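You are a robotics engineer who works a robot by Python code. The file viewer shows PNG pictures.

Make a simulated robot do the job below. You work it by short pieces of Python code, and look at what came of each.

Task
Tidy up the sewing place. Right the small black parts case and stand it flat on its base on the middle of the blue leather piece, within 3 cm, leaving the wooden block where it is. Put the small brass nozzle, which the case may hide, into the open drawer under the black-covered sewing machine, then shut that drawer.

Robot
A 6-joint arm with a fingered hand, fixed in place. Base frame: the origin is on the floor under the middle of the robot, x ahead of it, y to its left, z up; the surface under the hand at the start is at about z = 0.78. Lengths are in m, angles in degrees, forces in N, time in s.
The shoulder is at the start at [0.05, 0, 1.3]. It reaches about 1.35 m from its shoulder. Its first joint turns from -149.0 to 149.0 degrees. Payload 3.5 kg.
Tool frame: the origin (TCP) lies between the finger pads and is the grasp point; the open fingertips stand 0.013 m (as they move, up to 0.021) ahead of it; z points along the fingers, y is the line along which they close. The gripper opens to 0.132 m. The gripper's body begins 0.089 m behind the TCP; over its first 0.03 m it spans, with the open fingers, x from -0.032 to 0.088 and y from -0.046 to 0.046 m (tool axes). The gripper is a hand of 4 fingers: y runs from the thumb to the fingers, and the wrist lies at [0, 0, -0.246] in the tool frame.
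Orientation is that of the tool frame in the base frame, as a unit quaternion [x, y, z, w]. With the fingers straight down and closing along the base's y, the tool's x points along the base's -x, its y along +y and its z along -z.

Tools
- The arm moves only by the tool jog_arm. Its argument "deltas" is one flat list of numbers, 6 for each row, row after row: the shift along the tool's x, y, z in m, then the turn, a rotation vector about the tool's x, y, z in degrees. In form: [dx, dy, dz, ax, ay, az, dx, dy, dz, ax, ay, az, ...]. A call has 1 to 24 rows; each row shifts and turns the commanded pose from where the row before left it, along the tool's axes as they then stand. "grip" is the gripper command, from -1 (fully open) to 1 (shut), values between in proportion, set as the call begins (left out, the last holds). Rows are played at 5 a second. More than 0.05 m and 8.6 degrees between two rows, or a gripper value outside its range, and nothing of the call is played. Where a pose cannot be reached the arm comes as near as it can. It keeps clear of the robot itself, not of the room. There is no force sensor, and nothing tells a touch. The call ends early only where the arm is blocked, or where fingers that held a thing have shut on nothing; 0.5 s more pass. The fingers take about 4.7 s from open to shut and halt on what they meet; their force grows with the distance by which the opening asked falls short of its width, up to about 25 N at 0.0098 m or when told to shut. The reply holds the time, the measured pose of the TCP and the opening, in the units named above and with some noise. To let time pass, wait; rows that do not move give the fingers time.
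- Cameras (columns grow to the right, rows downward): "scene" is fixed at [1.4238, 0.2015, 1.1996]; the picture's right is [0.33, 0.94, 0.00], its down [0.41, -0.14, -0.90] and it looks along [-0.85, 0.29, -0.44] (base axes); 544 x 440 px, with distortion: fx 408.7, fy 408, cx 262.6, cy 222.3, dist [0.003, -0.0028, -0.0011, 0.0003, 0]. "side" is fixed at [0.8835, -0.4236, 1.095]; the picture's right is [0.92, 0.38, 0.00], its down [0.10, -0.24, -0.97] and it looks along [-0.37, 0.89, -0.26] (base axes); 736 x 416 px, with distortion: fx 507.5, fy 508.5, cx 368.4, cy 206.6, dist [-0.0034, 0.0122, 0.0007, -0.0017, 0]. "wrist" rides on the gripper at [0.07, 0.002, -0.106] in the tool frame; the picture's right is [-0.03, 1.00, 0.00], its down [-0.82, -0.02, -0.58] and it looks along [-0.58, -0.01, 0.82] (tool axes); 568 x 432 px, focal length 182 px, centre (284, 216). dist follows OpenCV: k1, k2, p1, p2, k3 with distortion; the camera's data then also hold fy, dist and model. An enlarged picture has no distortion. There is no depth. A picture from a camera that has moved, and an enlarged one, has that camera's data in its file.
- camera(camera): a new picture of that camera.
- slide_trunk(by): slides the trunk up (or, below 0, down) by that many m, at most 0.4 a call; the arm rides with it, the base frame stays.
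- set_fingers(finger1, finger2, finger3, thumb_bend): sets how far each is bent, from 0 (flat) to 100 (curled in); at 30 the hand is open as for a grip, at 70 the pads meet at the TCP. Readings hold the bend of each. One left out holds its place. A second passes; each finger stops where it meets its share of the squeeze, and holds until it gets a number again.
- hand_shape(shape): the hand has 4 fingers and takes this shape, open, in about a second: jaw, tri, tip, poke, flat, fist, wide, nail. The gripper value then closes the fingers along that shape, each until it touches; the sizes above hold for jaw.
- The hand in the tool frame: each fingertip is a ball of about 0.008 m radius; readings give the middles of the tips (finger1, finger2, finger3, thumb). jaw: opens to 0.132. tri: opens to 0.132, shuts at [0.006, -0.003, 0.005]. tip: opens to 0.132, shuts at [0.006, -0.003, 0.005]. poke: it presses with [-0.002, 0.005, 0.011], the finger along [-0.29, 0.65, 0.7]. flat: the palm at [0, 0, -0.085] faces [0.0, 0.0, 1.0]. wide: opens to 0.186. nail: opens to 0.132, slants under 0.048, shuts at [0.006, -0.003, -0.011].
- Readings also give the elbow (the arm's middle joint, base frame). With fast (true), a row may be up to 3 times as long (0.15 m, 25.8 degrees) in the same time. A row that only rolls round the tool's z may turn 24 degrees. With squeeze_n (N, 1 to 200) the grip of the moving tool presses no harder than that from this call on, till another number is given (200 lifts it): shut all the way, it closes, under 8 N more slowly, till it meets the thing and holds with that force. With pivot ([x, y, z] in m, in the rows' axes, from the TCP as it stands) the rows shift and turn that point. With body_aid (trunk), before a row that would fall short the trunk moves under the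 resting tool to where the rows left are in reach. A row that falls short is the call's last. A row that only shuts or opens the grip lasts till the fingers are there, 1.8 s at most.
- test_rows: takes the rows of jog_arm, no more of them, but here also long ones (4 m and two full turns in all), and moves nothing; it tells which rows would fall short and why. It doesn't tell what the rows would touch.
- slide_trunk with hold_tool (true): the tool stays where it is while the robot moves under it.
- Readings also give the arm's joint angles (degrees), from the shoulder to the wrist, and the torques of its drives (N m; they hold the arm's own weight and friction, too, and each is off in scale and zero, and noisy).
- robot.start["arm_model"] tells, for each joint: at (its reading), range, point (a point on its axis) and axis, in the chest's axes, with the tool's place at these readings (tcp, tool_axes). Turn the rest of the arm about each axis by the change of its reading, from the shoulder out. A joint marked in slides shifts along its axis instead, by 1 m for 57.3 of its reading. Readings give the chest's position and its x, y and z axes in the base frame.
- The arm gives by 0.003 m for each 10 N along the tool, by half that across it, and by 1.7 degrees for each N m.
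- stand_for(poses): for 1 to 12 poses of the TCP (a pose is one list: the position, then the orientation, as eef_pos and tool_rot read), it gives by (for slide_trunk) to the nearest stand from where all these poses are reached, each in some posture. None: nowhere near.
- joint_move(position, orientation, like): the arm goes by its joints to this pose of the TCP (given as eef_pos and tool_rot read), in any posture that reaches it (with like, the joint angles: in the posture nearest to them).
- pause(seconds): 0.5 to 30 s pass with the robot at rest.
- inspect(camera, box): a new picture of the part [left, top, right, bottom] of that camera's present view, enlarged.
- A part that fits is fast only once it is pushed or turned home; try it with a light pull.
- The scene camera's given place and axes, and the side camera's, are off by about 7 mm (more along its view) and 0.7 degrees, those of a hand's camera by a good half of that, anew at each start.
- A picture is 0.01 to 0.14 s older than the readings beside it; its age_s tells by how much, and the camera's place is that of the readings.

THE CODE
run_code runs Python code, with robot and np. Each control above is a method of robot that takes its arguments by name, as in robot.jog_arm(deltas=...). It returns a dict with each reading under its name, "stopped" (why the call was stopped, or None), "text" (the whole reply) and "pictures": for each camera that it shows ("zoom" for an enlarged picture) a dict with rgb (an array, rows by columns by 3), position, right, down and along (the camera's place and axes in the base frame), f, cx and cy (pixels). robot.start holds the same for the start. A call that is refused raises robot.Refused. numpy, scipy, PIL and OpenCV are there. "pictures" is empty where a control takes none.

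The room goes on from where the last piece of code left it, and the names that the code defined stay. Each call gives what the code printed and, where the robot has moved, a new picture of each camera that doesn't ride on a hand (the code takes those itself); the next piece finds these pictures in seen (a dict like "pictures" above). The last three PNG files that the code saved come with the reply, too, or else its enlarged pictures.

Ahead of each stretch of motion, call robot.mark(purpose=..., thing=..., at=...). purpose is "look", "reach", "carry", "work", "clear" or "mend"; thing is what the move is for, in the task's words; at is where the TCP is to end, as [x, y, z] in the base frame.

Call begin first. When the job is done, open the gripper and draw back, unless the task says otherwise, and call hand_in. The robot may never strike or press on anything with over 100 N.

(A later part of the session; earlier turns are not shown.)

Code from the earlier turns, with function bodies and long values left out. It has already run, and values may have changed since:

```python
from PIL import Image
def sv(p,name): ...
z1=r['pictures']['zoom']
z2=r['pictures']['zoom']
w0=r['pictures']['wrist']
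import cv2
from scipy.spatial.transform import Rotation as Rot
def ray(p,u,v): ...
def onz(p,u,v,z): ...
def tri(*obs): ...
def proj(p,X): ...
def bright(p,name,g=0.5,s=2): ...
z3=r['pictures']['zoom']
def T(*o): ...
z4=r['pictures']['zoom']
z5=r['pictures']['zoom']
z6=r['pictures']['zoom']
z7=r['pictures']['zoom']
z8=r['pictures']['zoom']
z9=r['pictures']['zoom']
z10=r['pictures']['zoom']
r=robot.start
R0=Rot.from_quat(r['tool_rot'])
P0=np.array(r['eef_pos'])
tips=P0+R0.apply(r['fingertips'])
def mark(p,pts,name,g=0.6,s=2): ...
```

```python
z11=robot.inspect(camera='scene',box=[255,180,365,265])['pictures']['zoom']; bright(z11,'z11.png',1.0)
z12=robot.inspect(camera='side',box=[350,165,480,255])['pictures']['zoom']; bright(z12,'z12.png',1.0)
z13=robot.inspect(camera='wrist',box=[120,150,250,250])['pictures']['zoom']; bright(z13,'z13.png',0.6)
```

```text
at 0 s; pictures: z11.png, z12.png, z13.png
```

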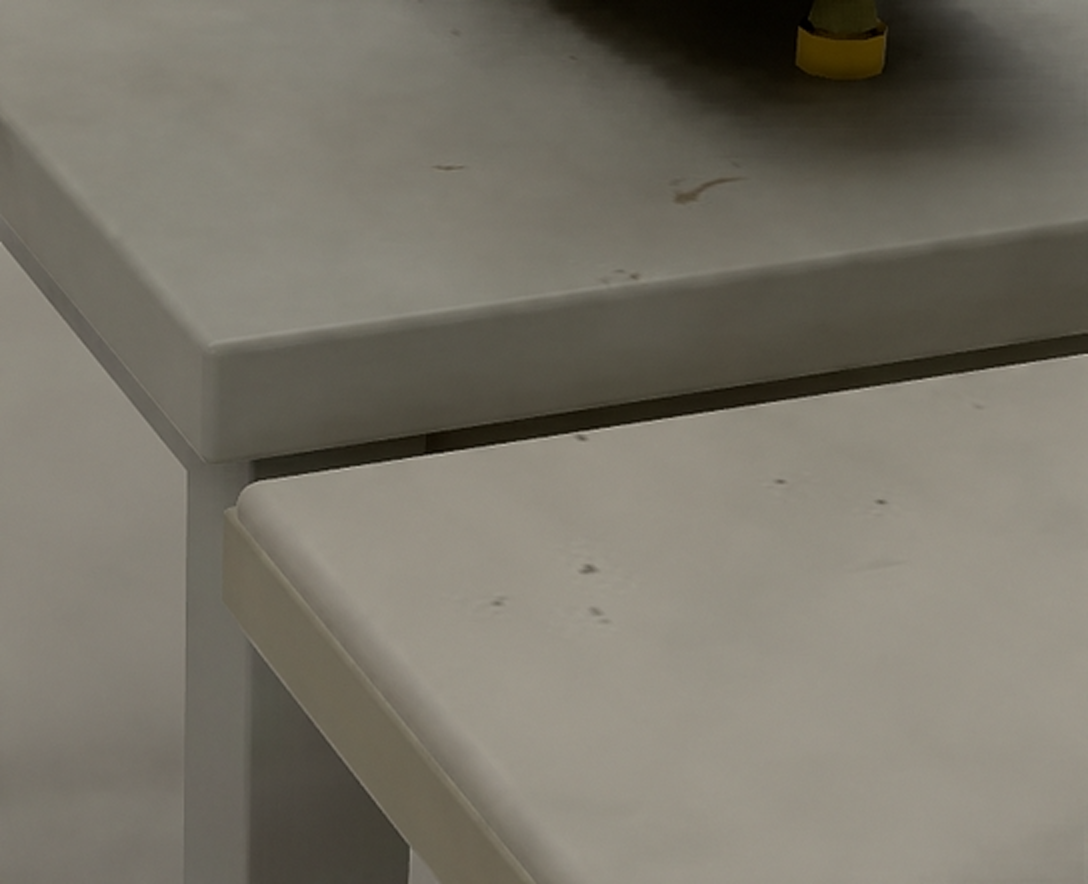

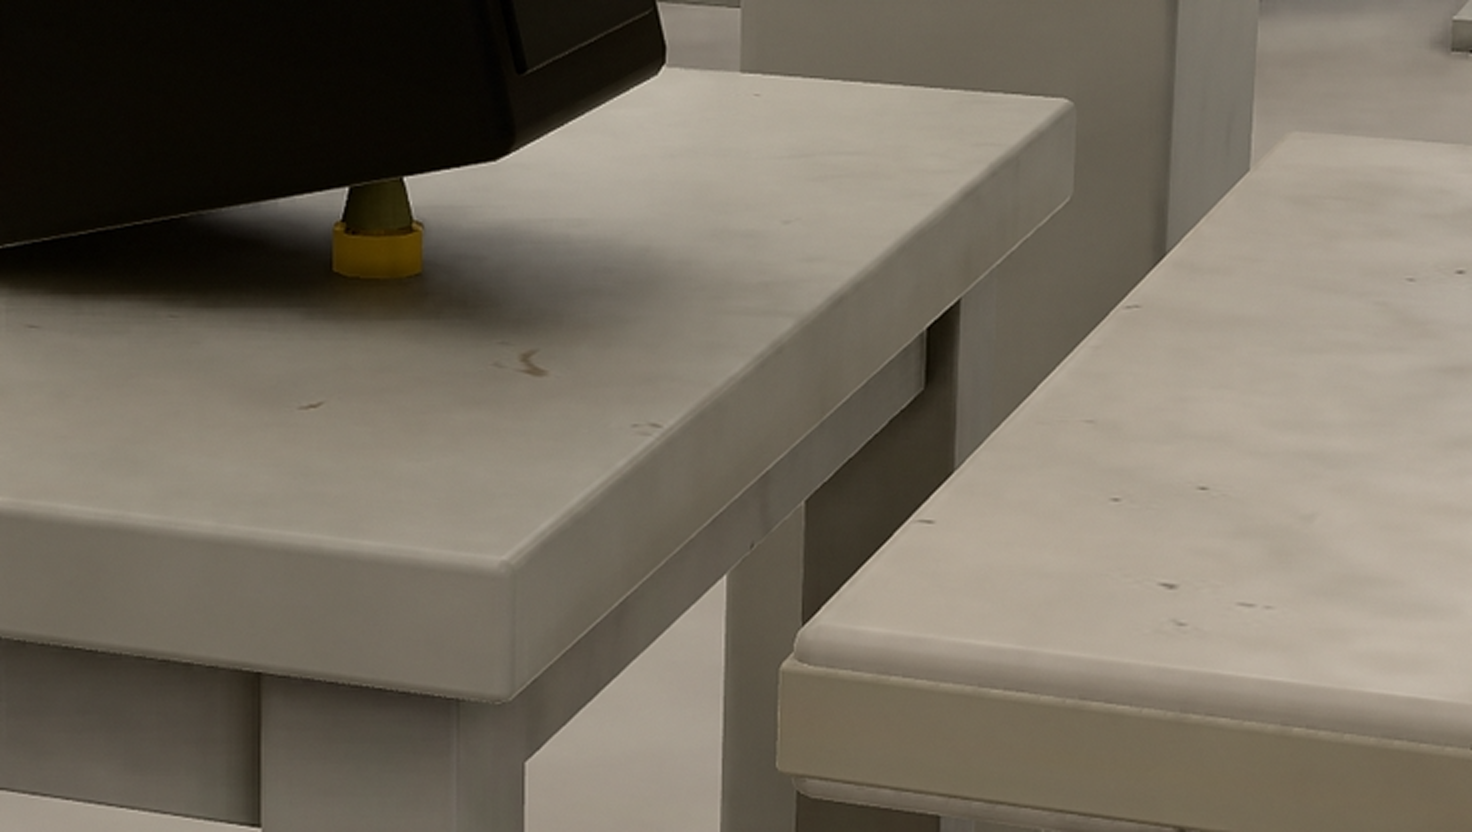

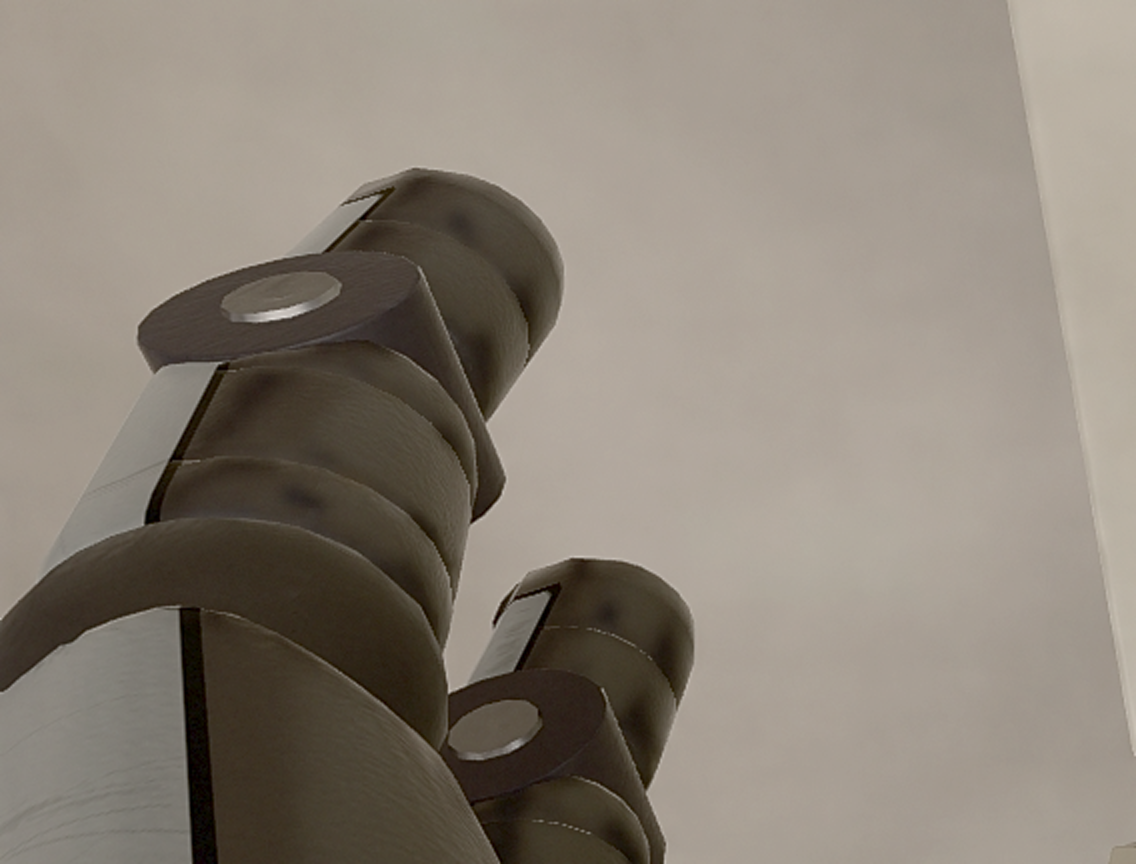

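```python
from scipy.optimize import least_squares
for z in (z1,z4,z6,z9,z11): z['cam']='scene'
for z in (z2,z5,z7,z10,z12): z['cam']='side'
for z in (z3,z8,z13,w0): z['cam']='wrist'
def corr(p,c):
    q=dict(p); M=np.array([p['right'],p['down'],p['along']]).T
    M2=M@Rot.from_rotvec(c[3:]).as_matrix()
    q['position']=np.array(p['position'])+M@c[:3]; q['right'],q['down'],q['along']=M2.T
    return q
known=[]
for i,o in enumerate([(746,700),(802,716),(290,742),(246,725)]): known.append((tips[i],z9,o[0]/2,o[1]/2,1.5))
for i,o in enumerate([(811,713),(941,715),(625,740),(486,737)]): known.append((tips[i],z10,o[0]/2,o[1]/2,1.5))
known+= [(tips[0],z3,567/2,303/2,3),(tips[1],z3,489/2,532/2,3),(tips[2],z13,594/2,647/2,5),(tips[3],z13,442/2,276/2,5)]
pts={
'stain':([(z11,684,199),(z12,537,373),(z8,1041,33)],1),
'mk':([(z11,448,167),(z12,312,405),(z3,28,477)],1),
'a':([(z11,581,437),(z12,926,521),(z8,818,270)],1),
'b':([(z11,589,569),(z12,1167,585),(z8,765,365)],1),
'c':([(z11,780,482),(z12,1116,499),(z8,897,326)],1),
'd':([(z11,881,502),(z12,1203,488),(z8,935,351)],1),
'tc':([(z11,210,347),(z12,508,564),(z8,643,132)],2),
'BT':([(z1,228,314),(z2,323,254),(z3,365,88)],3),
'BB':([(z1,250,705),(z2,434,705),(z3,234,112)],3),
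'FT':([(z1,445,283),(z2,871,128),(z3,280,785)],3),
'FB':([(z1,462,742),(z2,982,610),(z3,193,575)],3),
'FT2':([(z1,790,258),(z2,1016,90)],3),
'FB2':([(z1,801,702),(z2,1116,533)],3),
'noz':([(z11,840,66),(z12,377,269)],2),
'L1':([(z4,369,378),(z5,269,701)],1.5),
'L2':([(z4,744,355),(z5,624,607)],1.5),
'D1':([(z6,139,190),(z7,301,388),(z8,328,421)],2),
'D2':([(z6,311,641),(z7,1162,541),(z8,420,636)],2),
'bob1':([(z6,574,305),(z7,542,356)],1),
'bob2':([(z6,711,492),(z7,877,403),(z8,660,510)],1),
}
cams=['scene','side','wrist']
def bundle():
    names=list(pts)
    X0=np.concatenate([T(*pts[n][0])[0] for n in names])
    def res(x):
        c={k:x[6*i:6*i+6] for i,k in enumerate(cams)}; X=x[18:].reshape(-1,3); out=[]
        for k in cams:
            s=0.55 if k=='wrist' else 1
            out+=list(c[k][:3]/(np.array([.006,.006,.01])*s))+list(c[k][3:]/(np.radians(.6)*s))
        for P,p,u,v,s in known: out+=list((proj(corr(p,c[p['cam']]),P)-[u,v])/s)
        for n,P in zip(names,X):
            for p,u,v in pts[n][0]: out+=list((proj(corr(p,c[p['cam']]),P)-[u/2,v/2])/pts[n][1])
        D=dict(zip(names,X))
        for a,b in [('a','b'),('b','c'),('c','d'),('stain','mk'),('D1','D2'),('bob1','bob2'),('L1','L2')]: out.append((D[a][2]-D[b][2])/0.0005)
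        return np.array(out)
    s=least_squares(res,np.r_[np.zeros(18),X0]); x=s.x
    print('cost',s.cost,len(s.fun))
    return {k:x[6*i:6*i+6] for i,k in enumerate(cams)},dict(zip(names,x[18:].reshape(-1,3)))
CC,PX=bundle()
for k in cams: print(k,CC[k][:3].round(4),np.degrees(CC[k][3:]).round(2))
for k,v in PX.items(): print(k,v.round(4))
def K(p,cam=None): return corr(p,CC[cam or p['cam']])
print('BT2',onz(K(z3),895/2,95/2,PX['BT'][2]))
```

```text
cost 11.720041946614185 157
scene [-0.0028 -0.0033  0.0005] [ 0.16 -0.61 -0.02]
side [ 0.0038 -0.0008 -0.0088] [-0.24  0.26  0.  ]
wrist [ 0.0033  0.0034 -0.0035] [ 0.1   0.19 -0.06]
stain [0.5026 0.6814 0.7784]
mk [0.4606 0.6295 0.7786]
a [0.63   0.5913 0.7786]
b [0.6925 0.564  0.7786]
c [0.6672 0.6251 0.7786]
d [0.6843 0.6422 0.7787]
tc [0.5503 0.5258 0.7776]
BT [0.2572 0.7104 0.9246]
BB [0.295  0.7108 0.7795]
FT [0.4487 0.7049 0.9736]
FB [0.4861 0.7037 0.8287]
FT2 [0.4511 0.8326 0.9744]
FB2 [0.4891 0.8317 0.8296]
noz [0.4226 0.7721 0.7776]
L1 [-0.0525  0.5646  0.7817]
L2 [-0.0352  0.7244  0.7817]
D1 [0.796  0.3162 0.7303]
D2 [1.0127 0.3154 0.7303]
bob1 [0.8537 0.465  0.6832]
bob2 [0.9546 0.4707 0.6832]
BT2 [0.26060274 0.83436186 0.92458503]
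at 0 s; pictures: none, as the robot has not moved
```

```python
def TK(*o): return tri(*[(K(p),u/2,v/2) for p,u,v in o])
# leather outline by colour
for z in (z4,z5):
    im=z['rgb'].astype(int); m=((im[...,2]-im[...,0])>12); m[:170 if z is z4 else 290]=0
    n,lab,st,_=cv2.connectedComponentsWithStats(m.astype(np.uint8)); i=1+np.argmax(st[1:,4])
    cs,_=cv2.findContours((lab==i).astype(np.uint8),cv2.RETR_EXTERNAL,cv2.CHAIN_APPROX_NONE)
    Q=np.array([onz(K(z),u,v,0.7805)[:2] for u,v in cs[0][:,0]],np.float32)
    print('leather',cv2.minAreaRect(Q*1000))
print('block',[onz(K(z5),u/2,v/2,0.7785).round(3) for u,v in [(622,487),(1098,526),(1207,487)]])
print('block top',TK((z1,510,145),(z5,1100,115)))
S=robot.start['pictures']; S['scene']['cam']='scene'; S['side']['cam']='side'
print('cord',tri((K(z4),259/2,192/2),(K(S['side']),97.5,177)))
print('handle',TK((z6,100,385),(z7,455,598)),TK((z6,178,645),(z7,938,697)),TK((z6,174,367),(z7,463,555)),TK((z6,268,626),(z7,935,648)))
print('table2 edge',TK((z11,224,510),(z12,779,664)),TK((z11,224,603),(z12,778,770)))
print('drawer back floor corners',[onz(K(z7),u/2,v/2,0.671).round(3) for u,v in [(436,210),(1024,295)]])
print('floor',[onz(K(z6),u/2,v/2,0.671).round(3) for u,v in [(230,315),(715,210)]], 'wall top',[onz(K(z6),u/2,v/2,0.722).round(3) for u,v in [(187,214),(648,118)]])
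print(robot.test_rows(deltas=[-0.07,0.14,0,0,0,0, 0,0,0.12,0,0,0])['text'])
```

```text
leather ((8.756038665771484, 638.279296875), (161.09927368164062, 116.76090240478516), 83.15412902832031)
leather ((10.630435943603516, 636.5927124023438), (165.68533325195312, 116.16639709472656), 82.97684478759766)
block [array([-0.192,  0.925,  0.778]), array([0.036, 0.93 , 0.778]), array([0.034, 1.019, 0.778])]
block top (array([0.0329, 0.9496, 0.9389]), [0.0004, 0.0004])
cord (array([-0.353 ,  0.5878,  0.7949]), [0.0014, 0.0014])
handle (array([0.845 , 0.2886, 0.6893]), [0.0008, 0.0008]) (array([0.9645, 0.2873, 0.6892]), [0.0004, 0.0004]) (array([0.8441, 0.3152, 0.6884]), [0.0003, 0.0003]) (array([0.965 , 0.3153, 0.6875]), [0.0003, 0.0003])
table2 edge (array([0.6213, 0.5031, 0.7698]), [0.0003, 0.0003]) (array([0.6218, 0.5032, 0.7453]), [0.0005, 0.0005])
drawer back floor corners [array([0.805, 0.605, 0.671]), array([1.006, 0.607, 0.671])]
floor [array([0.804, 0.346, 0.671]), array([0.805, 0.548, 0.671])] wall top [array([0.804, 0.331, 0.722]), array([0.804, 0.516, 0.722])]
would fall short: row 2 (row 2: the arm can't take that pose from this posture; short by 0.122 m and 0.0 degrees; no clear posture reaches the last pose from here; with body_aid the robot looks for a place from which the rows are in reach)
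fingertips at the last pose, as now bent (base frame): [[0.327, 0.836, 0.928], [0.363, 0.836, 0.928], [0.363, 0.688, 0.928], [0.327, 0.688, 0.928]]
at 0 s; pictures: scene, side
```

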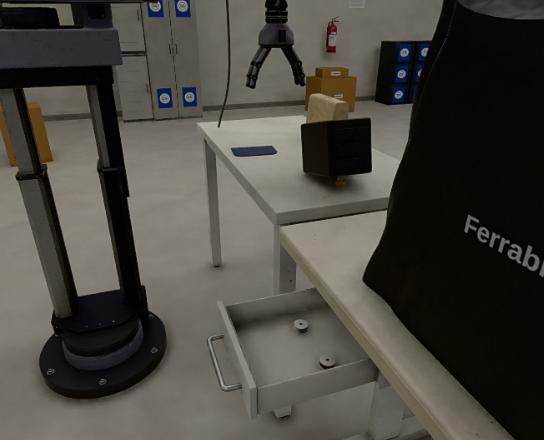

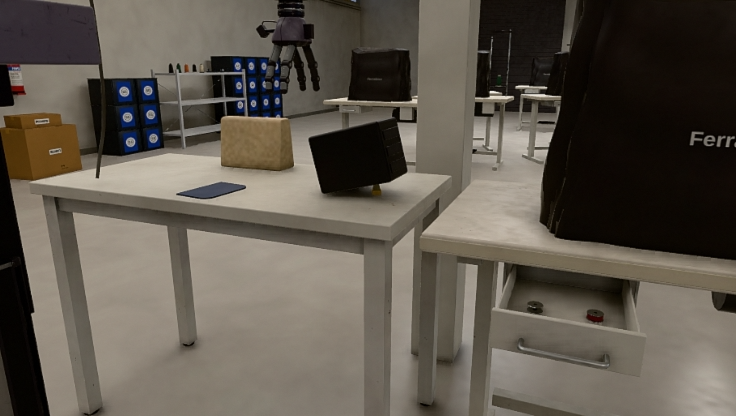

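```python
for d in (0.005,0.01,0.02,0.04,0.06):
    print(d,robot.test_rows(deltas=[0,0,d,0,0,0])['text'].split('\n')[0])
print(robot.test_rows(deltas=[0,0,0.01,0,0,0]*12)['text'].split('\n')[0])
print(robot.test_rows(deltas=[-0.07,0.14,0,0,0,0, 0,0,0,0,-14,0])['text'])
r=robot.test_rows(deltas=[0,0,0.01,0,0,0]); print(r.keys())
print([a for a in dir(robot) if not a.startswith('_')])
```

```text
0.005 would fall short: row 1 (row 1: the arm can't take that pose from this posture; short by 0.005 m and 0.0 degrees; no clear posture reaches the last pose from here; with body_aid the robot looks for a place from which the rows are in reach)
0.01 would fall short: row 1 (row 1: the arm can't take that pose from this posture; short by 0.01 m and 0.0 degrees; no clear posture reaches the last pose from here; with body_aid the robot looks for a place from which the rows are in reach)
0.02 would fall short: row 1 (row 1: the arm can't take that pose from this posture; short by 0.02 m and 0.0 degrees; no clear posture reaches the last pose from here; with body_aid the robot looks for a place from which the rows are in reach)
0.04 would fall short: row 1 (row 1: the arm can't take that pose from this posture; short by 0.039 m and 0.0 degrees; no clear posture reaches the last pose from here; with body_aid the robot looks for a place from which the rows are in reach)
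0.06 would fall short: row 1 (row 1: the arm can't take that pose from this posture; short by 0.059 m and 0.0 degrees; no clear posture reaches the last pose from here; with body_aid the robot looks for a place from which the rows are in reach)
would fall short: row 1, 2, 3, 4, 5, 6, 7, 8, 9, 10, 11, 12 (row 1: the arm can't take that pose from this posture; short by 0.01 m and 0.0 degrees; no clear posture reaches the last pose from here; with body_aid the robot looks for a place from which the rows are in reach)
would fall short: row 2 (row 2: the arm can't take that pose from this posture; short by 0.002 m and 7.0 degrees; no clear posture reaches the last pose from here; it does with the tool turned by [0.0, 15.0, 0.0] degrees about the base axes; with body_aid the robot looks for a place from which the rows are in reach)
fingertips at the last pose, as now bent (base frame): [[0.329, 0.836, 1.044], [0.364, 0.836, 1.053], [0.364, 0.688, 1.053], [0.329, 0.688, 1.044]]
dict_keys(['stopped', 'text', 'would fall short', 'fingertips at the last pose, as now bent (base frame)', 'pictures'])
['Refused', 'start']
at 0 s; pictures: scene, side
```

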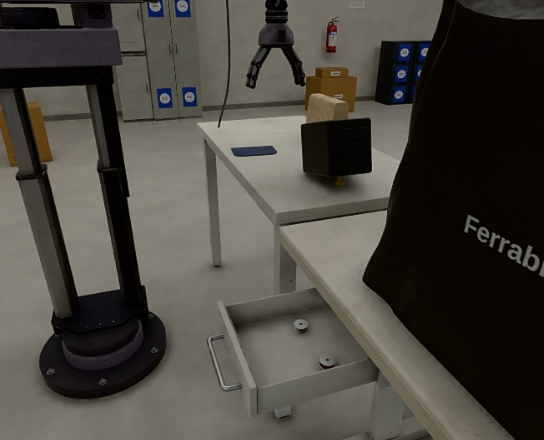

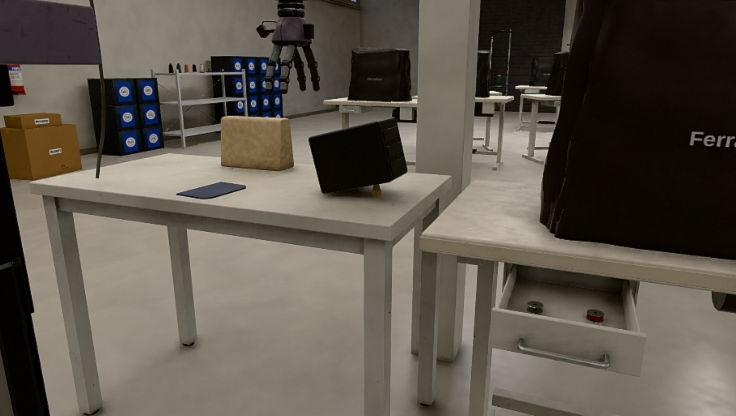

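```python
from scipy.spatial.transform import Slerp
LW=0.2463
class St: pass
st=St(); st.P=np.array([0.2751,0.6223,1.3-LW]); st.R=Rot.from_quat([0,1,0,0])
DOWN=Rot.from_quat([0,1,0,0])
def ori(yaw=0,ry=0,rx=0): return Rot.from_euler('z',yaw,degrees=True)*Rot.from_euler('y',ry,degrees=True)*Rot.from_euler('x',rx,degrees=True)*DOWN
def plan(xy,R,n=None,via=None,v=0.042,w=7.0):
    W0=st.P-st.R.apply([0,0,LW]); W1=np.r_[np.array(xy)-R.apply([0,0,LW])[:2],W0[2]]
    sl=Slerp([0,1],Rot.concatenate([st.R,R]))
    def pose(s):
        if via is None: W=W0+(W1-W0)*s
        else: W=(1-s)**2*W0+2*s*(1-s)*np.r_[via,W0[2]]+s*s*W1
        Q=sl(min(max(s,0),1)); return W+Q.apply([0,0,LW]),Q
    for m in ([n] if n else range(1,25)):
        sp=np.minimum(1,np.minimum(np.arange(1,m+1),np.arange(m,0,-1))/3.); ss=np.cumsum(sp)/sp.sum()
        P,Q=st.P,st.R; rows=[]
        for s in ss:
            P2,Q2=pose(s); rows.append(np.r_[Q.inv().apply(P2-P),(Q.inv()*Q2).as_rotvec(degrees=True)]); P,Q=P2,Q2
        rows=np.array(rows)
        if np.linalg.norm(rows[:,:3],axis=1).max()<=v and np.linalg.norm(rows[:,3:],axis=1).max()<=w: break
    return rows,P,Q
def show(r):
    st.last=r
    for k in ('stopped','t','eef_pos','tool_rot','finger_gap','bend','fingertips','joint angles','joint torques','chest position'): print(k,r.get(k))
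    print('cmd',st.P.round(4),'err',(np.array(r['eef_pos'])-st.P).round(4),(Rot.from_quat(r['tool_rot'])*st.R.inv()).as_rotvec(degrees=True).round(2))
def go(xy,R=None,test=False,n=None,via=None,v=0.042,w=7.0,**kw):
    rows,P,Q=plan(xy,st.R if R is None else R,n,via,v,w)
    d=[float(a) for a in rows.ravel()]
    if test: print(len(rows),P.round(4),robot.test_rows(deltas=d)['text']); return
    r=robot.jog_arm(deltas=d,**kw); st.P,st.R=P,Q; show(r); return r
def toz(z):
    r=robot.slide_trunk(by=float(z-st.P[2])); st.P=np.r_[st.P[:2],z]; show(r); return r
Rg=ori(-1.8,-14.4); print(Rg.as_matrix().round(3))
top=np.array([0.3544,0.771,0.9493]); G=top+Rg.apply([0,0,0.018]); print(G)
go(G[:2],Rg,test=True)
```

```text
[[-0.968  0.031  0.249]
 [ 0.03   1.    -0.008]
 [-0.249 -0.    -0.969]]
[0.35887421 0.77085939 0.9318655 ]
7 [0.3589 0.7709 1.0614] every row is in reach
fingertips at the last pose, as now bent (base frame): [[0.345, 0.845, 1.052], [0.38, 0.844, 1.061], [0.375, 0.696, 1.061], [0.34, 0.697, 1.052]]
at 0 s; pictures: scene, side
```

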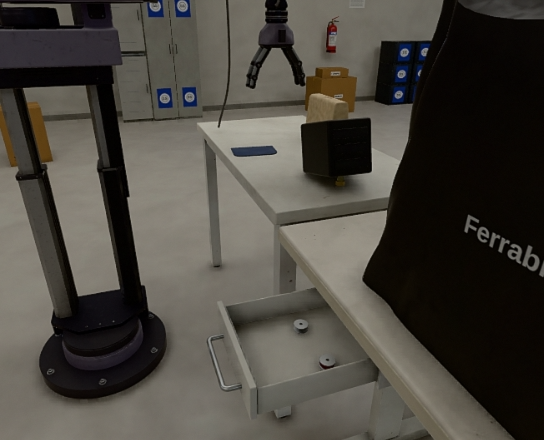

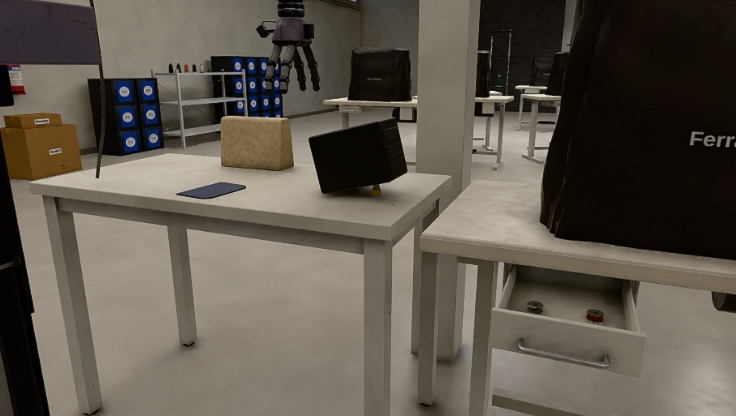

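```python
robot.mark(purpose='reach',thing='small black parts case',at=[float(a) for a in G])
r=robot.hand_shape(shape='wide'); print(r['finger_gap'],r['fingertips'],r['bend'])
r=go(G[:2],Rg,grip=-0.75)
w1=robot.camera(camera='wrist')['pictures']['wrist']; w1['cam']='wrist'
BT2=PX['BT']+PX['FT2']-PX['FT']
z14=robot.inspect(camera='wrist',box=[140,40,430,290])['pictures']['zoom']; z14['cam']='wrist'
mark(K(z14),[PX['BT'],PX['FT'],PX['FT2'],BT2,top],'z14.png')
```

```text
0.1847 [[0.0183, 0.1006, -0.0116], [-0.0172, 0.1013, -0.0122], [-0.0178, -0.1008, -0.0121], [0.0183, -0.0997, -0.0147]] [3.0, 3.0, 3.0, 0.0]
stopped None
t 2.4
eef_pos [0.3381, 0.7306, 1.0569]
tool_rot [0.01, 0.996, -0.003, 0.091]
finger_gap 0.1623
bend [16.0, 16.0, 16.0, 8.0]
fingertips [[0.0179, 0.0891, -0.0044], [-0.0184, 0.0893, -0.0038], [-0.018, -0.0892, -0.0048], [0.0181, -0.0892, -0.0038]]
joint angles [-71.6, 0.0, 8.4, 8.4, -10.0, -87.1, -17.0]
joint torques [-0.39, 0.05, 0.1, -0.05, -0.2, 0.12, 0.01]
chest position [0.0004, -0.0006, 1.2997]
cmd [0.3589 0.7709 1.0614] err [-0.0208 -0.0403 -0.0045] [-0.14  3.96  0.62]
at 2 s; pictures: scene, side, z14.png
```

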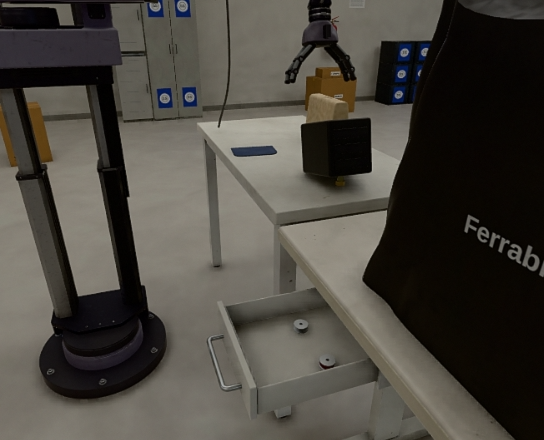

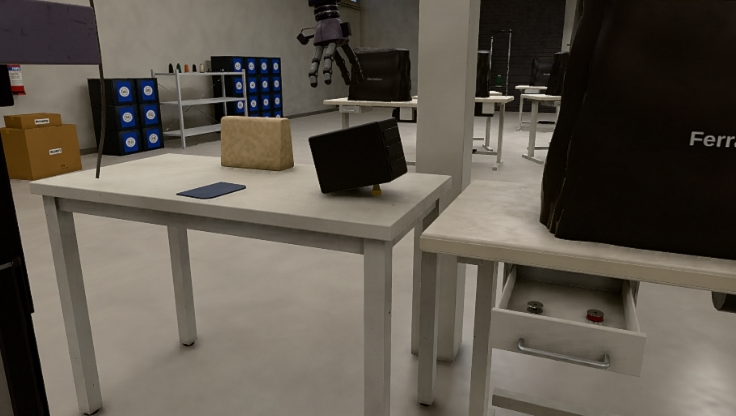

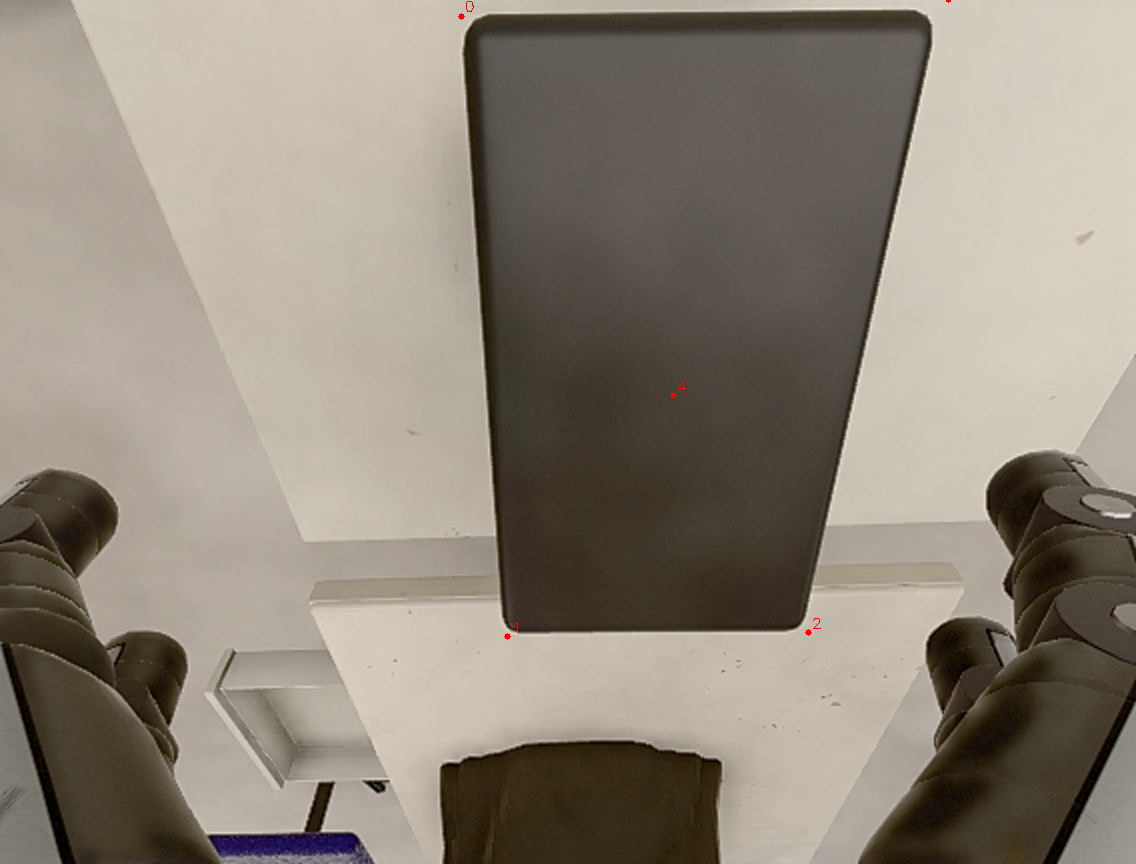

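```python
print(r['text']); print(w1['position'], z14['position'])
```

```text
t: 2.4
eef_pos: [0.3381, 0.7306, 1.0569]
tool_rot: [0.01, 0.996, -0.003, 0.091]
finger_gap: 0.1623
shape: wide
bend: [16.0, 16.0, 16.0, 8.0]
fingertips: [[0.0179, 0.0891, -0.0044], [-0.0184, 0.0893, -0.0038], [-0.018, -0.0892, -0.0048], [0.0181, -0.0892, -0.0038]]
joint angles: [-71.6, 0.0, 8.4, 8.4, -10.0, -87.1, -17.0]
joint torques: [-0.39, 0.05, 0.1, -0.05, -0.2, 0.12, 0.01]
elbow: [0.2609, 0.6373, 1.2998]
out of reach, approached as far as the arm can: row 5 (row 5: the arm can't take that pose from this posture; short by 0.012 m and 1.0 degrees)
joints allow a turn about the tool's z of: [190.0, -150.0]
trunk travel left (down, up): [-0.965, 0.005]
chest position: [0.0004, -0.0006, 1.2997]
chest axes: [[1.0, 0.0, 0.0001], [0.0, 1.0, 0.0002], [-0.0001, -0.0002, 1.0]]
[0.2492 0.7344 1.1489] [0.2492 0.7344 1.1489]
at 2 s; pictures: none, as the robot has not moved
```

```python
def sync(r):
    st.P=np.array(r['eef_pos']); st.R=Rot.from_quat(r['tool_rot'])
sync(r)
for d in (-0.004,-0.003,-0.002,-0.001,0.001,0.002,0.003,0.004):
    v=st.R.inv().apply([0,0,d]); v2=st.R.inv().apply([0.01,0.03,d])
    print(d,robot.test_rows(deltas=[float(a) for a in v]+[0,0,0])['text'].split('\n')[0][:125])
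    print('   ',robot.test_rows(deltas=[float(a) for a in v2]+[0,0,0])['text'].split('\n')[0][:125])
go(G[:2],Rg,test=True)
print(robot.stand_for(poses=[[float(a) for a in np.r_[G,Rg.as_quat()]]])['text'])
```

```text
-0.004 every row is in reach
    every row is in reach
-0.003 every row is in reach
    every row is in reach
-0.002 every row is in reach
    every row is in reach
-0.001 every row is in reach
    every row is in reach
0.001 every row is in reach
    every row is in reach
0.002 would fall short: row 1 (row 1: the arm can't take that pose from this posture; short by 0.003 m and 0.0 degrees; no clear po
    would fall short: row 1 (row 1: the arm can't take that pose from this posture; short by 0.011 m and 0.0 degrees; no clear po
0.003 would fall short: row 1 (row 1: the arm can't take that pose from this posture; short by 0.004 m and 0.0 degrees; no clear po
    would fall short: row 1 (row 1: the arm can't take that pose from this posture; short by 0.022 m and 0.0 degrees; no clear po
0.004 would fall short: row 1 (row 1: the arm can't take that pose from this posture; short by 0.005 m and 0.0 degrees; no clear po
    would fall short: row 1 (row 1: the arm can't take that pose from this posture; short by 0.022 m and 0.0 degrees; no clear po
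2 [0.3589 0.7709 1.0606] every row is in reach
fingertips at the last pose, as now bent (base frame): [[0.342, 0.861, 1.064], [0.377, 0.859, 1.073], [0.371, 0.682, 1.072], [0.336, 0.683, 1.063]]
by: None
at 2 s; pictures: scene, side
```

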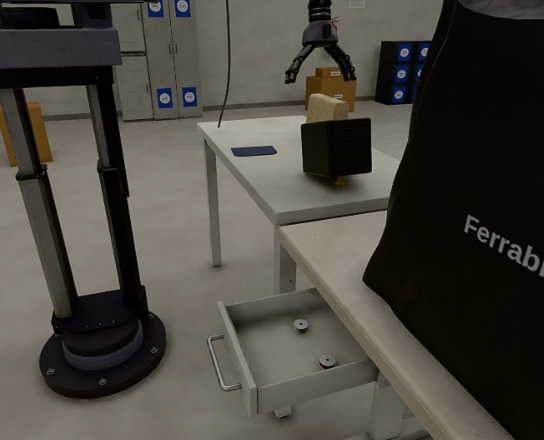

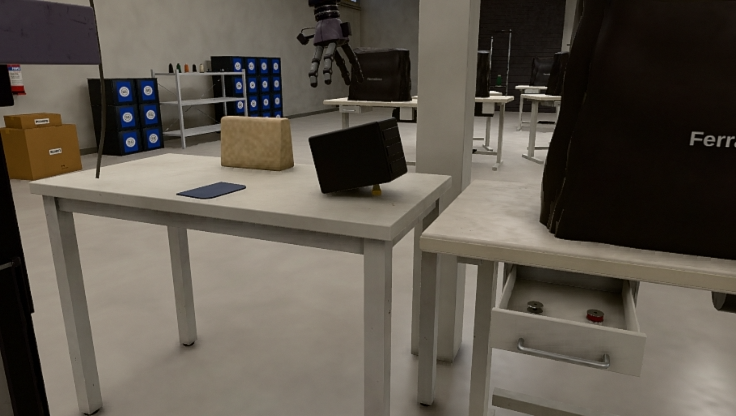

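```python
FK='fingertips at the last pose, as now bent (base frame)'
def tr(d): return robot.test_rows(deltas=[float(a) for a in np.ravel(d)])
def cmdrot():
    f=lambda d: np.mean(tr(list(d)+[0,0,0])[FK],axis=0)
    x=(f([3,0,0])-f([-3,0,0]))/6; y=(f([0,3,0])-f([0,-3,0]))/6
    return Rot.from_matrix(np.array([x,y,np.cross(x,y)]).T), f([0,0,0])
import time; t0=time.time()
Rc,fc=cmdrot(); print(time.time()-t0)
print((Rc*st.R.inv()).as_rotvec(degrees=True), fc-Rc.apply(np.mean(r['fingertips'],axis=0)), st.P)
def ok(d): return 'every row is in reach' in tr(d)['text']
def window(R,pre=[]):
    out=[]
    for sg in (-1,1):
        lo,hi=0,0.008
        for i in range(5):
            m=(lo+hi)/2
            if ok(list(np.ravel(pre))+list(R.inv().apply([0,0,sg*m]))+[0,0,0]): lo=m
            else: hi=m
        out.append(sg*(lo+hi)/2)
    return out
print(window(Rc)); print(time.time()-t0)
```

```text
Traceback (most recent call last):
  File "code15", line 9, in <module>
    Rc,fc=cmdrot(); print(time.time()-t0)
          ~~~~~~^^
  File "code15", line 6, in cmdrot
    x=(f([3,0,0])-f([-3,0,0]))/6; y=(f([0,3,0])-f([0,-3,0]))/6
       ~^^^^^^^^^
  File "code15", line 5, in <lambda>
    f=lambda d: np.mean(tr(list(d)+[0,0,0])[FK],axis=0)
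                        ~~^^^^^^^^^^^^^^^^^
  File "code15", line 3, in tr
    def tr(d): return robot.test_rows(deltas=[float(a) for a in np.ravel(d)])
                      ~~~~~~~~~~~~~~~^^^^^^^^^^^^^^^^^^^^^^^^^^^^^^^^^^^^^^^^
Refused: 3.0 is not a number from -1.5 to 1.5
at 2 s; pictures: none, as the robot has not moved
```

```python
def cmdrot():
    f=lambda d: np.mean(tr(list(d)+[0,0,0])[FK],axis=0)
    x=(f([1.5,0,0])-f([-1.5,0,0]))/3; y=(f([0,1.5,0])-f([0,-1.5,0]))/3
    return Rot.from_matrix(np.array([x,y,np.cross(x,y)]).T), f([0,0,0])
t0=time.time()
Rc,fc=cmdrot(); print(time.time()-t0)
print((Rc*st.R.inv()).as_rotvec(degrees=True), fc-Rc.apply(np.mean(r['fingertips'],axis=0)), st.P)
def ok(d): return 'every row is in reach' in tr(d)['text']
def window(R,pre=[]):
    out=[]
    for sg in (-1,1):
        lo,hi=0,0.008
        for i in range(5):
            m=(lo+hi)/2
            if ok(list(np.ravel(pre))+list(R.inv().apply([0,0,sg*m]))+[0,0,0]): lo=m
            else: hi=m
        out.append(sg*(lo+hi)/2)
    return out
print(window(Rc)); print(time.time()-t0)
```

```text
1.8985278606414795
[ 0.17445537 -0.0708151  -0.15997963] [0.33666751 0.73047998 1.05985223] [0.3381 0.7306 1.0569]
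[-0.004125, 0.001875]
3.0752460956573486
at 2 s; pictures: scene, side
```

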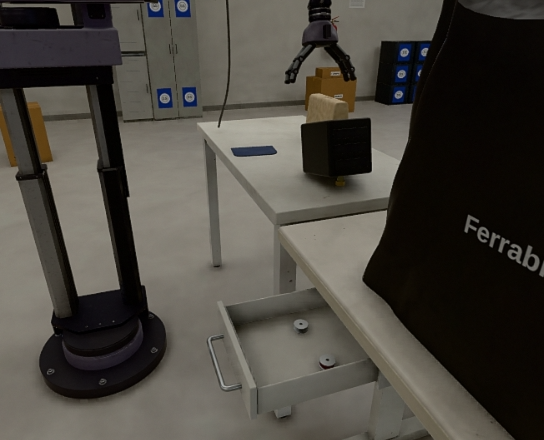

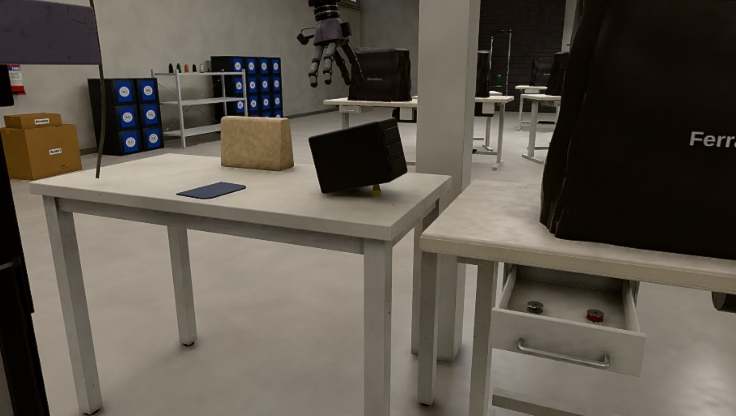

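```python
def edgepts(p,a,b,n=8,w=5):
    g=cv2.GaussianBlur(p['rgb'].astype(np.float32).mean(2),(0,0),0.7)
    from scipy.ndimage import map_coordinates
    a=np.array(a)/2;b=np.array(b)/2;t=(b-a)/np.linalg.norm(b-a);nn=np.array([-t[1],t[0]]);out=[]
    for s in np.linspace(0.05,0.95,n):
        c=a+(b-a)*s;ss=np.arange(-w,w,0.1);q=c+ss[:,None]*nn
        v=map_coordinates(g,[q[:,1],q[:,0]],order=3);i=np.argmax(np.abs(np.gradient(v)));out.append(q[i]+0.5)
    return out
def fitbox(segs,x0,free=None):
    rays=[ray(K(p),*q) for p,a,b in segs for q in edgepts(p,a,b)]
    O=np.array([a for a,b in rays]);D=np.array([b for a,b in rays]); x0=np.array(x0,float)
    free=list(range(10)) if free is None else free
    def res(y):
        x=x0.copy();x[free]=y
        R=Rot.from_euler('ZYX',x[3:6],degrees=True);o=R.inv().apply(O-x[:3]);d=R.inv().apply(D);h=x[6:9]/2-x[9]
        def f(t):
            q=np.abs(o+d*t[:,None])-h; return np.linalg.norm(np.maximum(q,0),axis=1)+np.minimum(q.max(1),0)
        lo=np.zeros(len(o));hi=lo+2.5
        for i in range(70):
            a=lo+(hi-lo)/3;b=hi-(hi-lo)/3;m=f(a)<f(b);hi=np.where(m,b,hi);lo=np.where(m,lo,a)
        return (f(lo)-x[9])*1000
    s=least_squares(res,x0[free],x_scale=np.array([.001]*3+[.5]*3+[.001]*4)[free],loss='soft_l1',f_scale=0.7,diff_step=1e-5)
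    x=x0.copy();x[free]=s.x
    print(x.round(4)); print(s.fun.reshape(len(segs),-1).mean(1).round(1)); return x
segs=[(z14,(464,50),(503,612)),(z14,(931,45),(808,608)),(z14,(495,15),(905,10)),(z14,(525,632),(790,630)),
(z3,(390,88),(860,93)),(z3,(886,135),(800,420)),(z3,(230,140),(197,560)),(z3,(230,670),(272,760)),(z3,(300,783),(445,783)),(z3,(250,109),(360,91)),
(z2,(330,290),(426,675)),(z2,(350,248),(560,199)),(z2,(1050,230),(1108,500)),(z2,(990,602),(1100,544)),
(z1,(230,345),(247,685)),(z1,(792,290),(799,680)),(z1,(620,269),(770,261)),(z1,(620,724),(780,708)),(z1,(280,308),(430,287))]
BX=fitbox(segs,[0.373,0.77,0.877,-1.8,-14.4,0.1,0.198,0.127,0.15,0.006])
RB=Rot.from_euler('ZYX',BX[3:6],degrees=True); top=BX[:3]+RB.apply([0,0,BX[8]/2]); print(top)
```

```text
[ 3.73800e-01  7.71000e-01  8.76800e-01 -1.71160e+00 -1.45696e+01
  1.99100e-01  2.00500e-01  1.30500e-01  1.51100e-01  8.00000e-03]
[ 0.2 -0.4  0.   0.1 -0.1 -0.1 -0.1 -0.1 -0.3 -0.3  0.7 -0.  -0.1 -0.1
 -0.2  0.6  0.1  0.1  0.2]
[0.35476221 0.77135008 0.94990029]
at 2 s; pictures: none, as the robot has not moved
```

```python
def zc(rows,R0):
    # middle of the height window after these rows (base z), by test only
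    Q=R0
    for a in rows: Q=Q*Rot.from_rotvec(a[3:],degrees=True)
    def good(m):
        if len(rows):
            rr=np.array(rows); Qp=Q*Rot.from_rotvec(rr[-1,3:],degrees=True).inv(); rr[-1,:3]+=Qp.inv().apply([0,0,m])
        else: rr=np.r_[Q.inv().apply([0,0,m]),0,0,0]
        return ok(rr)
    lo,hi=0,0.0064
    for i in range(6):
        m=(lo+hi)/2
        if good(m): lo=m
        else: hi=m
    return (lo+hi)/2-0.003
def go(xy,R=None,test=False,n=None,via=None,v=0.042,w=7.0,**kw):
    Rt=st.R if R is None else R
    P0,R0=st.P,st.R
    st.P=np.array(st.last['eef_pos']); st.R=Rc=cmdrot()[0]
    rows,P,Q=plan(xy,Rt,n,via,v,w); m=len(rows)
    ks=sorted(set([1,(m+2)//3,(2*m+2)//3,m])); cs=[zc(rows[:k],Rc) for k in ks]
    c=np.r_[0,np.interp(np.arange(1,m+1),ks,cs)]; A=Rc
    for i in range(m):
        rows[i,:3]+=A.inv().apply([0,0,c[i+1]-c[i]]); A=A*Rot.from_rotvec(rows[i,3:],degrees=True)
    t=tr(rows)['text']; print('rows',m,'zc',np.round(cs,4),t.split('\n')[0])
    if test or 'every row' not in t or max(np.abs(cs))>0.0028:
        st.P,st.R=P0,R0
        if not test: raise RuntimeError('not moved')
        print(P.round(4),t); return
    r=robot.jog_arm(deltas=[float(a) for a in rows.ravel()],**kw); st.P,st.R=P,Q; show(r)
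    bad=[l for l in r['text'].split('\n') if 'reach' in l or 'block' in l]
    if bad or r['stopped']: raise RuntimeError(str(bad)+str(r['stopped']))
    return r
def toz(z):
    r=robot.slide_trunk(by=float(z-st.last['eef_pos'][2])); st.P=np.r_[st.P[:2],z]; show(r); return r
Rg=ori(-1.7,-14.5); G=top+Rg.apply([0,0,0.023]); print(G)
robot.mark(purpose='reach',thing='small black parts case',at=[float(a) for a in G])
r=go(G[:2],Rg)
if np.linalg.norm(np.array(r['eef_pos'])[:2]-G[:2])<0.004: r=toz(G[2])
z15=robot.inspect(camera='scene',box=[280,70,400,195])['pictures']['zoom']; z15['cam']='scene'; bright(z15,'z15.png')
w2=robot.camera(camera='wrist')['pictures']['wrist']; w2['cam']='wrist'; bright(w2,'w2.png')
```

```text
[0.36051842 0.77117924 0.92763289]
rows 2 zc [-0.0017 -0.0024] every row is in reach
stopped None
t 3.4
eef_pos [0.3612, 0.7704, 1.0613]
tool_rot [0.014, 0.992, -0.005, 0.127]
finger_gap 0.1624
bend [16.0, 16.0, 16.0, 8.0]
fingertips [[0.0179, 0.0891, -0.0044], [-0.0184, 0.0893, -0.0038], [-0.018, -0.0892, -0.0048], [0.0179, -0.0886, -0.0047]]
joint angles [-72.1, 0.0, 9.5, 9.5, -14.1, -86.2, -15.8]
joint torques [0.63, 0.01, 0.55, 0.39, -0.26, -0.02, 0.04]
chest position [0.0006, -0.0007, 1.2994]
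cmd [0.3605 0.7712 1.0606] err [ 0.0007 -0.0008  0.0007] [-0.37 -0.09  0.04]
stopped None
t 5.4
eef_pos [0.3617, 0.7708, 0.9277]
tool_rot [0.015, 0.992, -0.001, 0.127]
finger_gap 0.1624
bend [16.0, 16.0, 16.0, 8.0]
fingertips [[0.0179, 0.0891, -0.0044], [-0.0184, 0.0893, -0.0038], [-0.018, -0.0892, -0.0048], [0.0179, -0.0886, -0.0047]]
joint angles [-72.1, 0.0, 9.5, 9.5, -14.0, -85.9, -15.7]
joint torques [0.13, 0.02, 0.44, 0.15, -0.18, 0.02, 0.0]
chest position [-0.0001, -0.0002, 1.1646]
cmd [0.3605 0.7712 0.9276] err [ 0.0012 -0.0004  0.0001] [ 0.1  -0.09 -0.02]
at 5 s; pictures: scene, side, z15.png, w2.png
```

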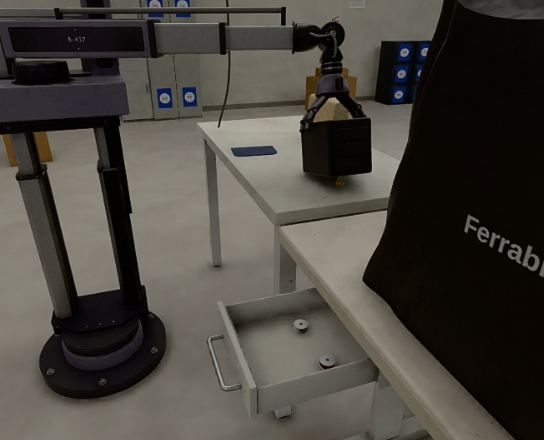

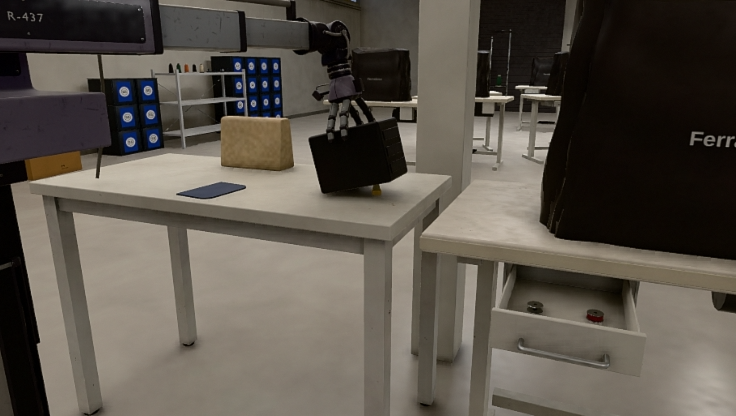

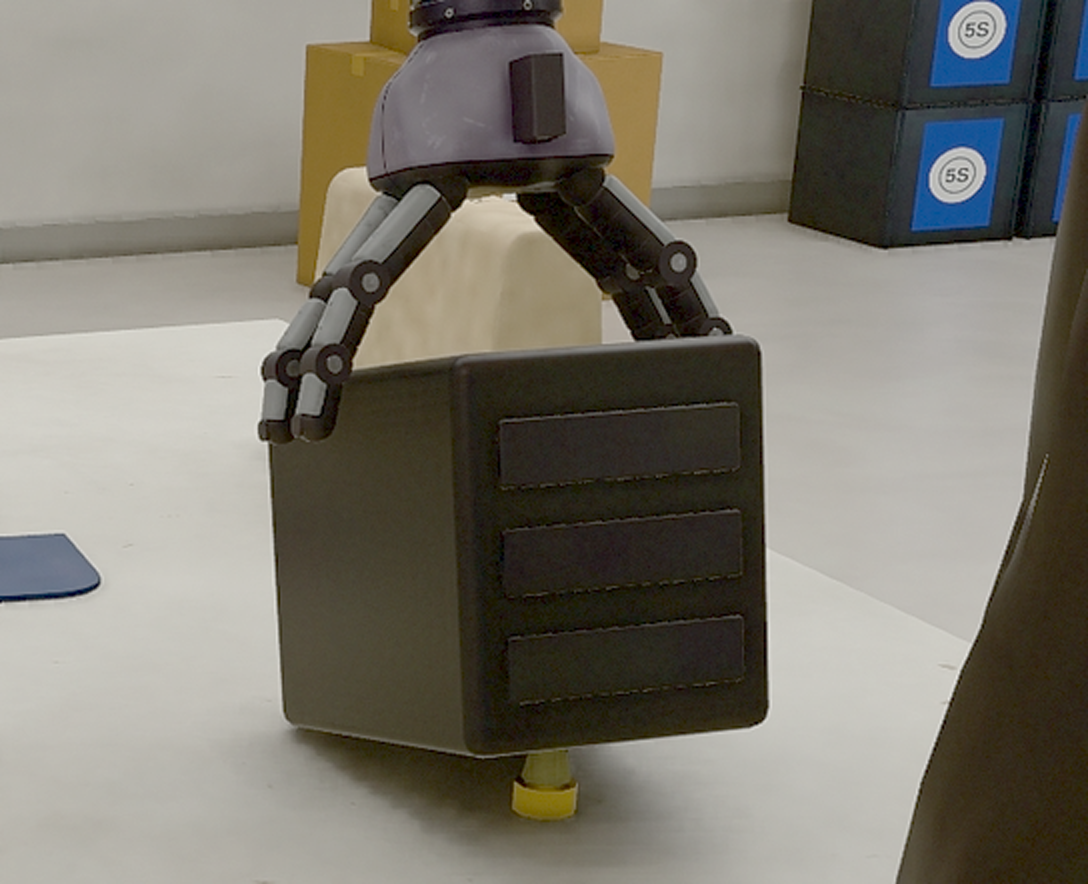

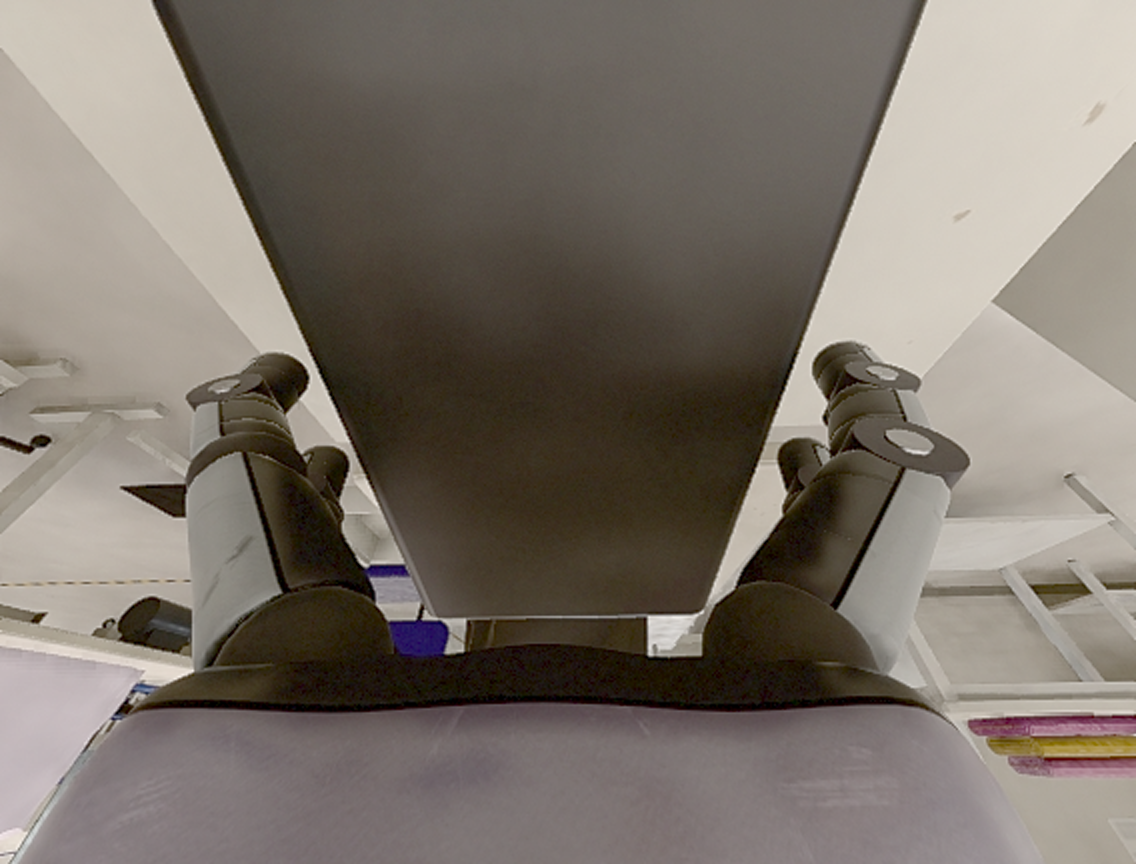

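```python
r=robot.jog_arm(deltas=[0]*6,grip=1); show(r)
z15=robot.inspect(camera='scene',box=[280,70,400,195])['pictures']['zoom']; z15['cam']='scene'; bright(z15,'z15.png')
w3=robot.camera(camera='wrist')['pictures']['wrist']; w3['cam']='wrist'; bright(w3,'w3.png')
```

```text
stopped None
t 6.9
eef_pos [0.3615, 0.7707, 0.9278]
tool_rot [0.016, 0.992, -0.001, 0.127]
finger_gap 0.1313
bend [32.0, 32.0, 31.0, 31.0]
fingertips [[0.0177, 0.0713, 0.0037], [-0.0172, 0.071, 0.0043], [-0.0184, -0.072, 0.003], [0.0182, -0.072, 0.0026]]
joint angles [-72.1, 0.0, 9.5, 9.5, -14.0, -85.8, -15.6]
joint torques [0.26, 0.03, -1.6, -1.77, 0.17, -0.44, 0.01]
chest position [-0.0005, -0.0005, 1.1659]
cmd [0.3605 0.7712 0.9276] err [ 0.001  -0.0005  0.0002] [ 0.12 -0.09 -0.13]
at 7 s; pictures: scene, side, z15.png, w3.png
```

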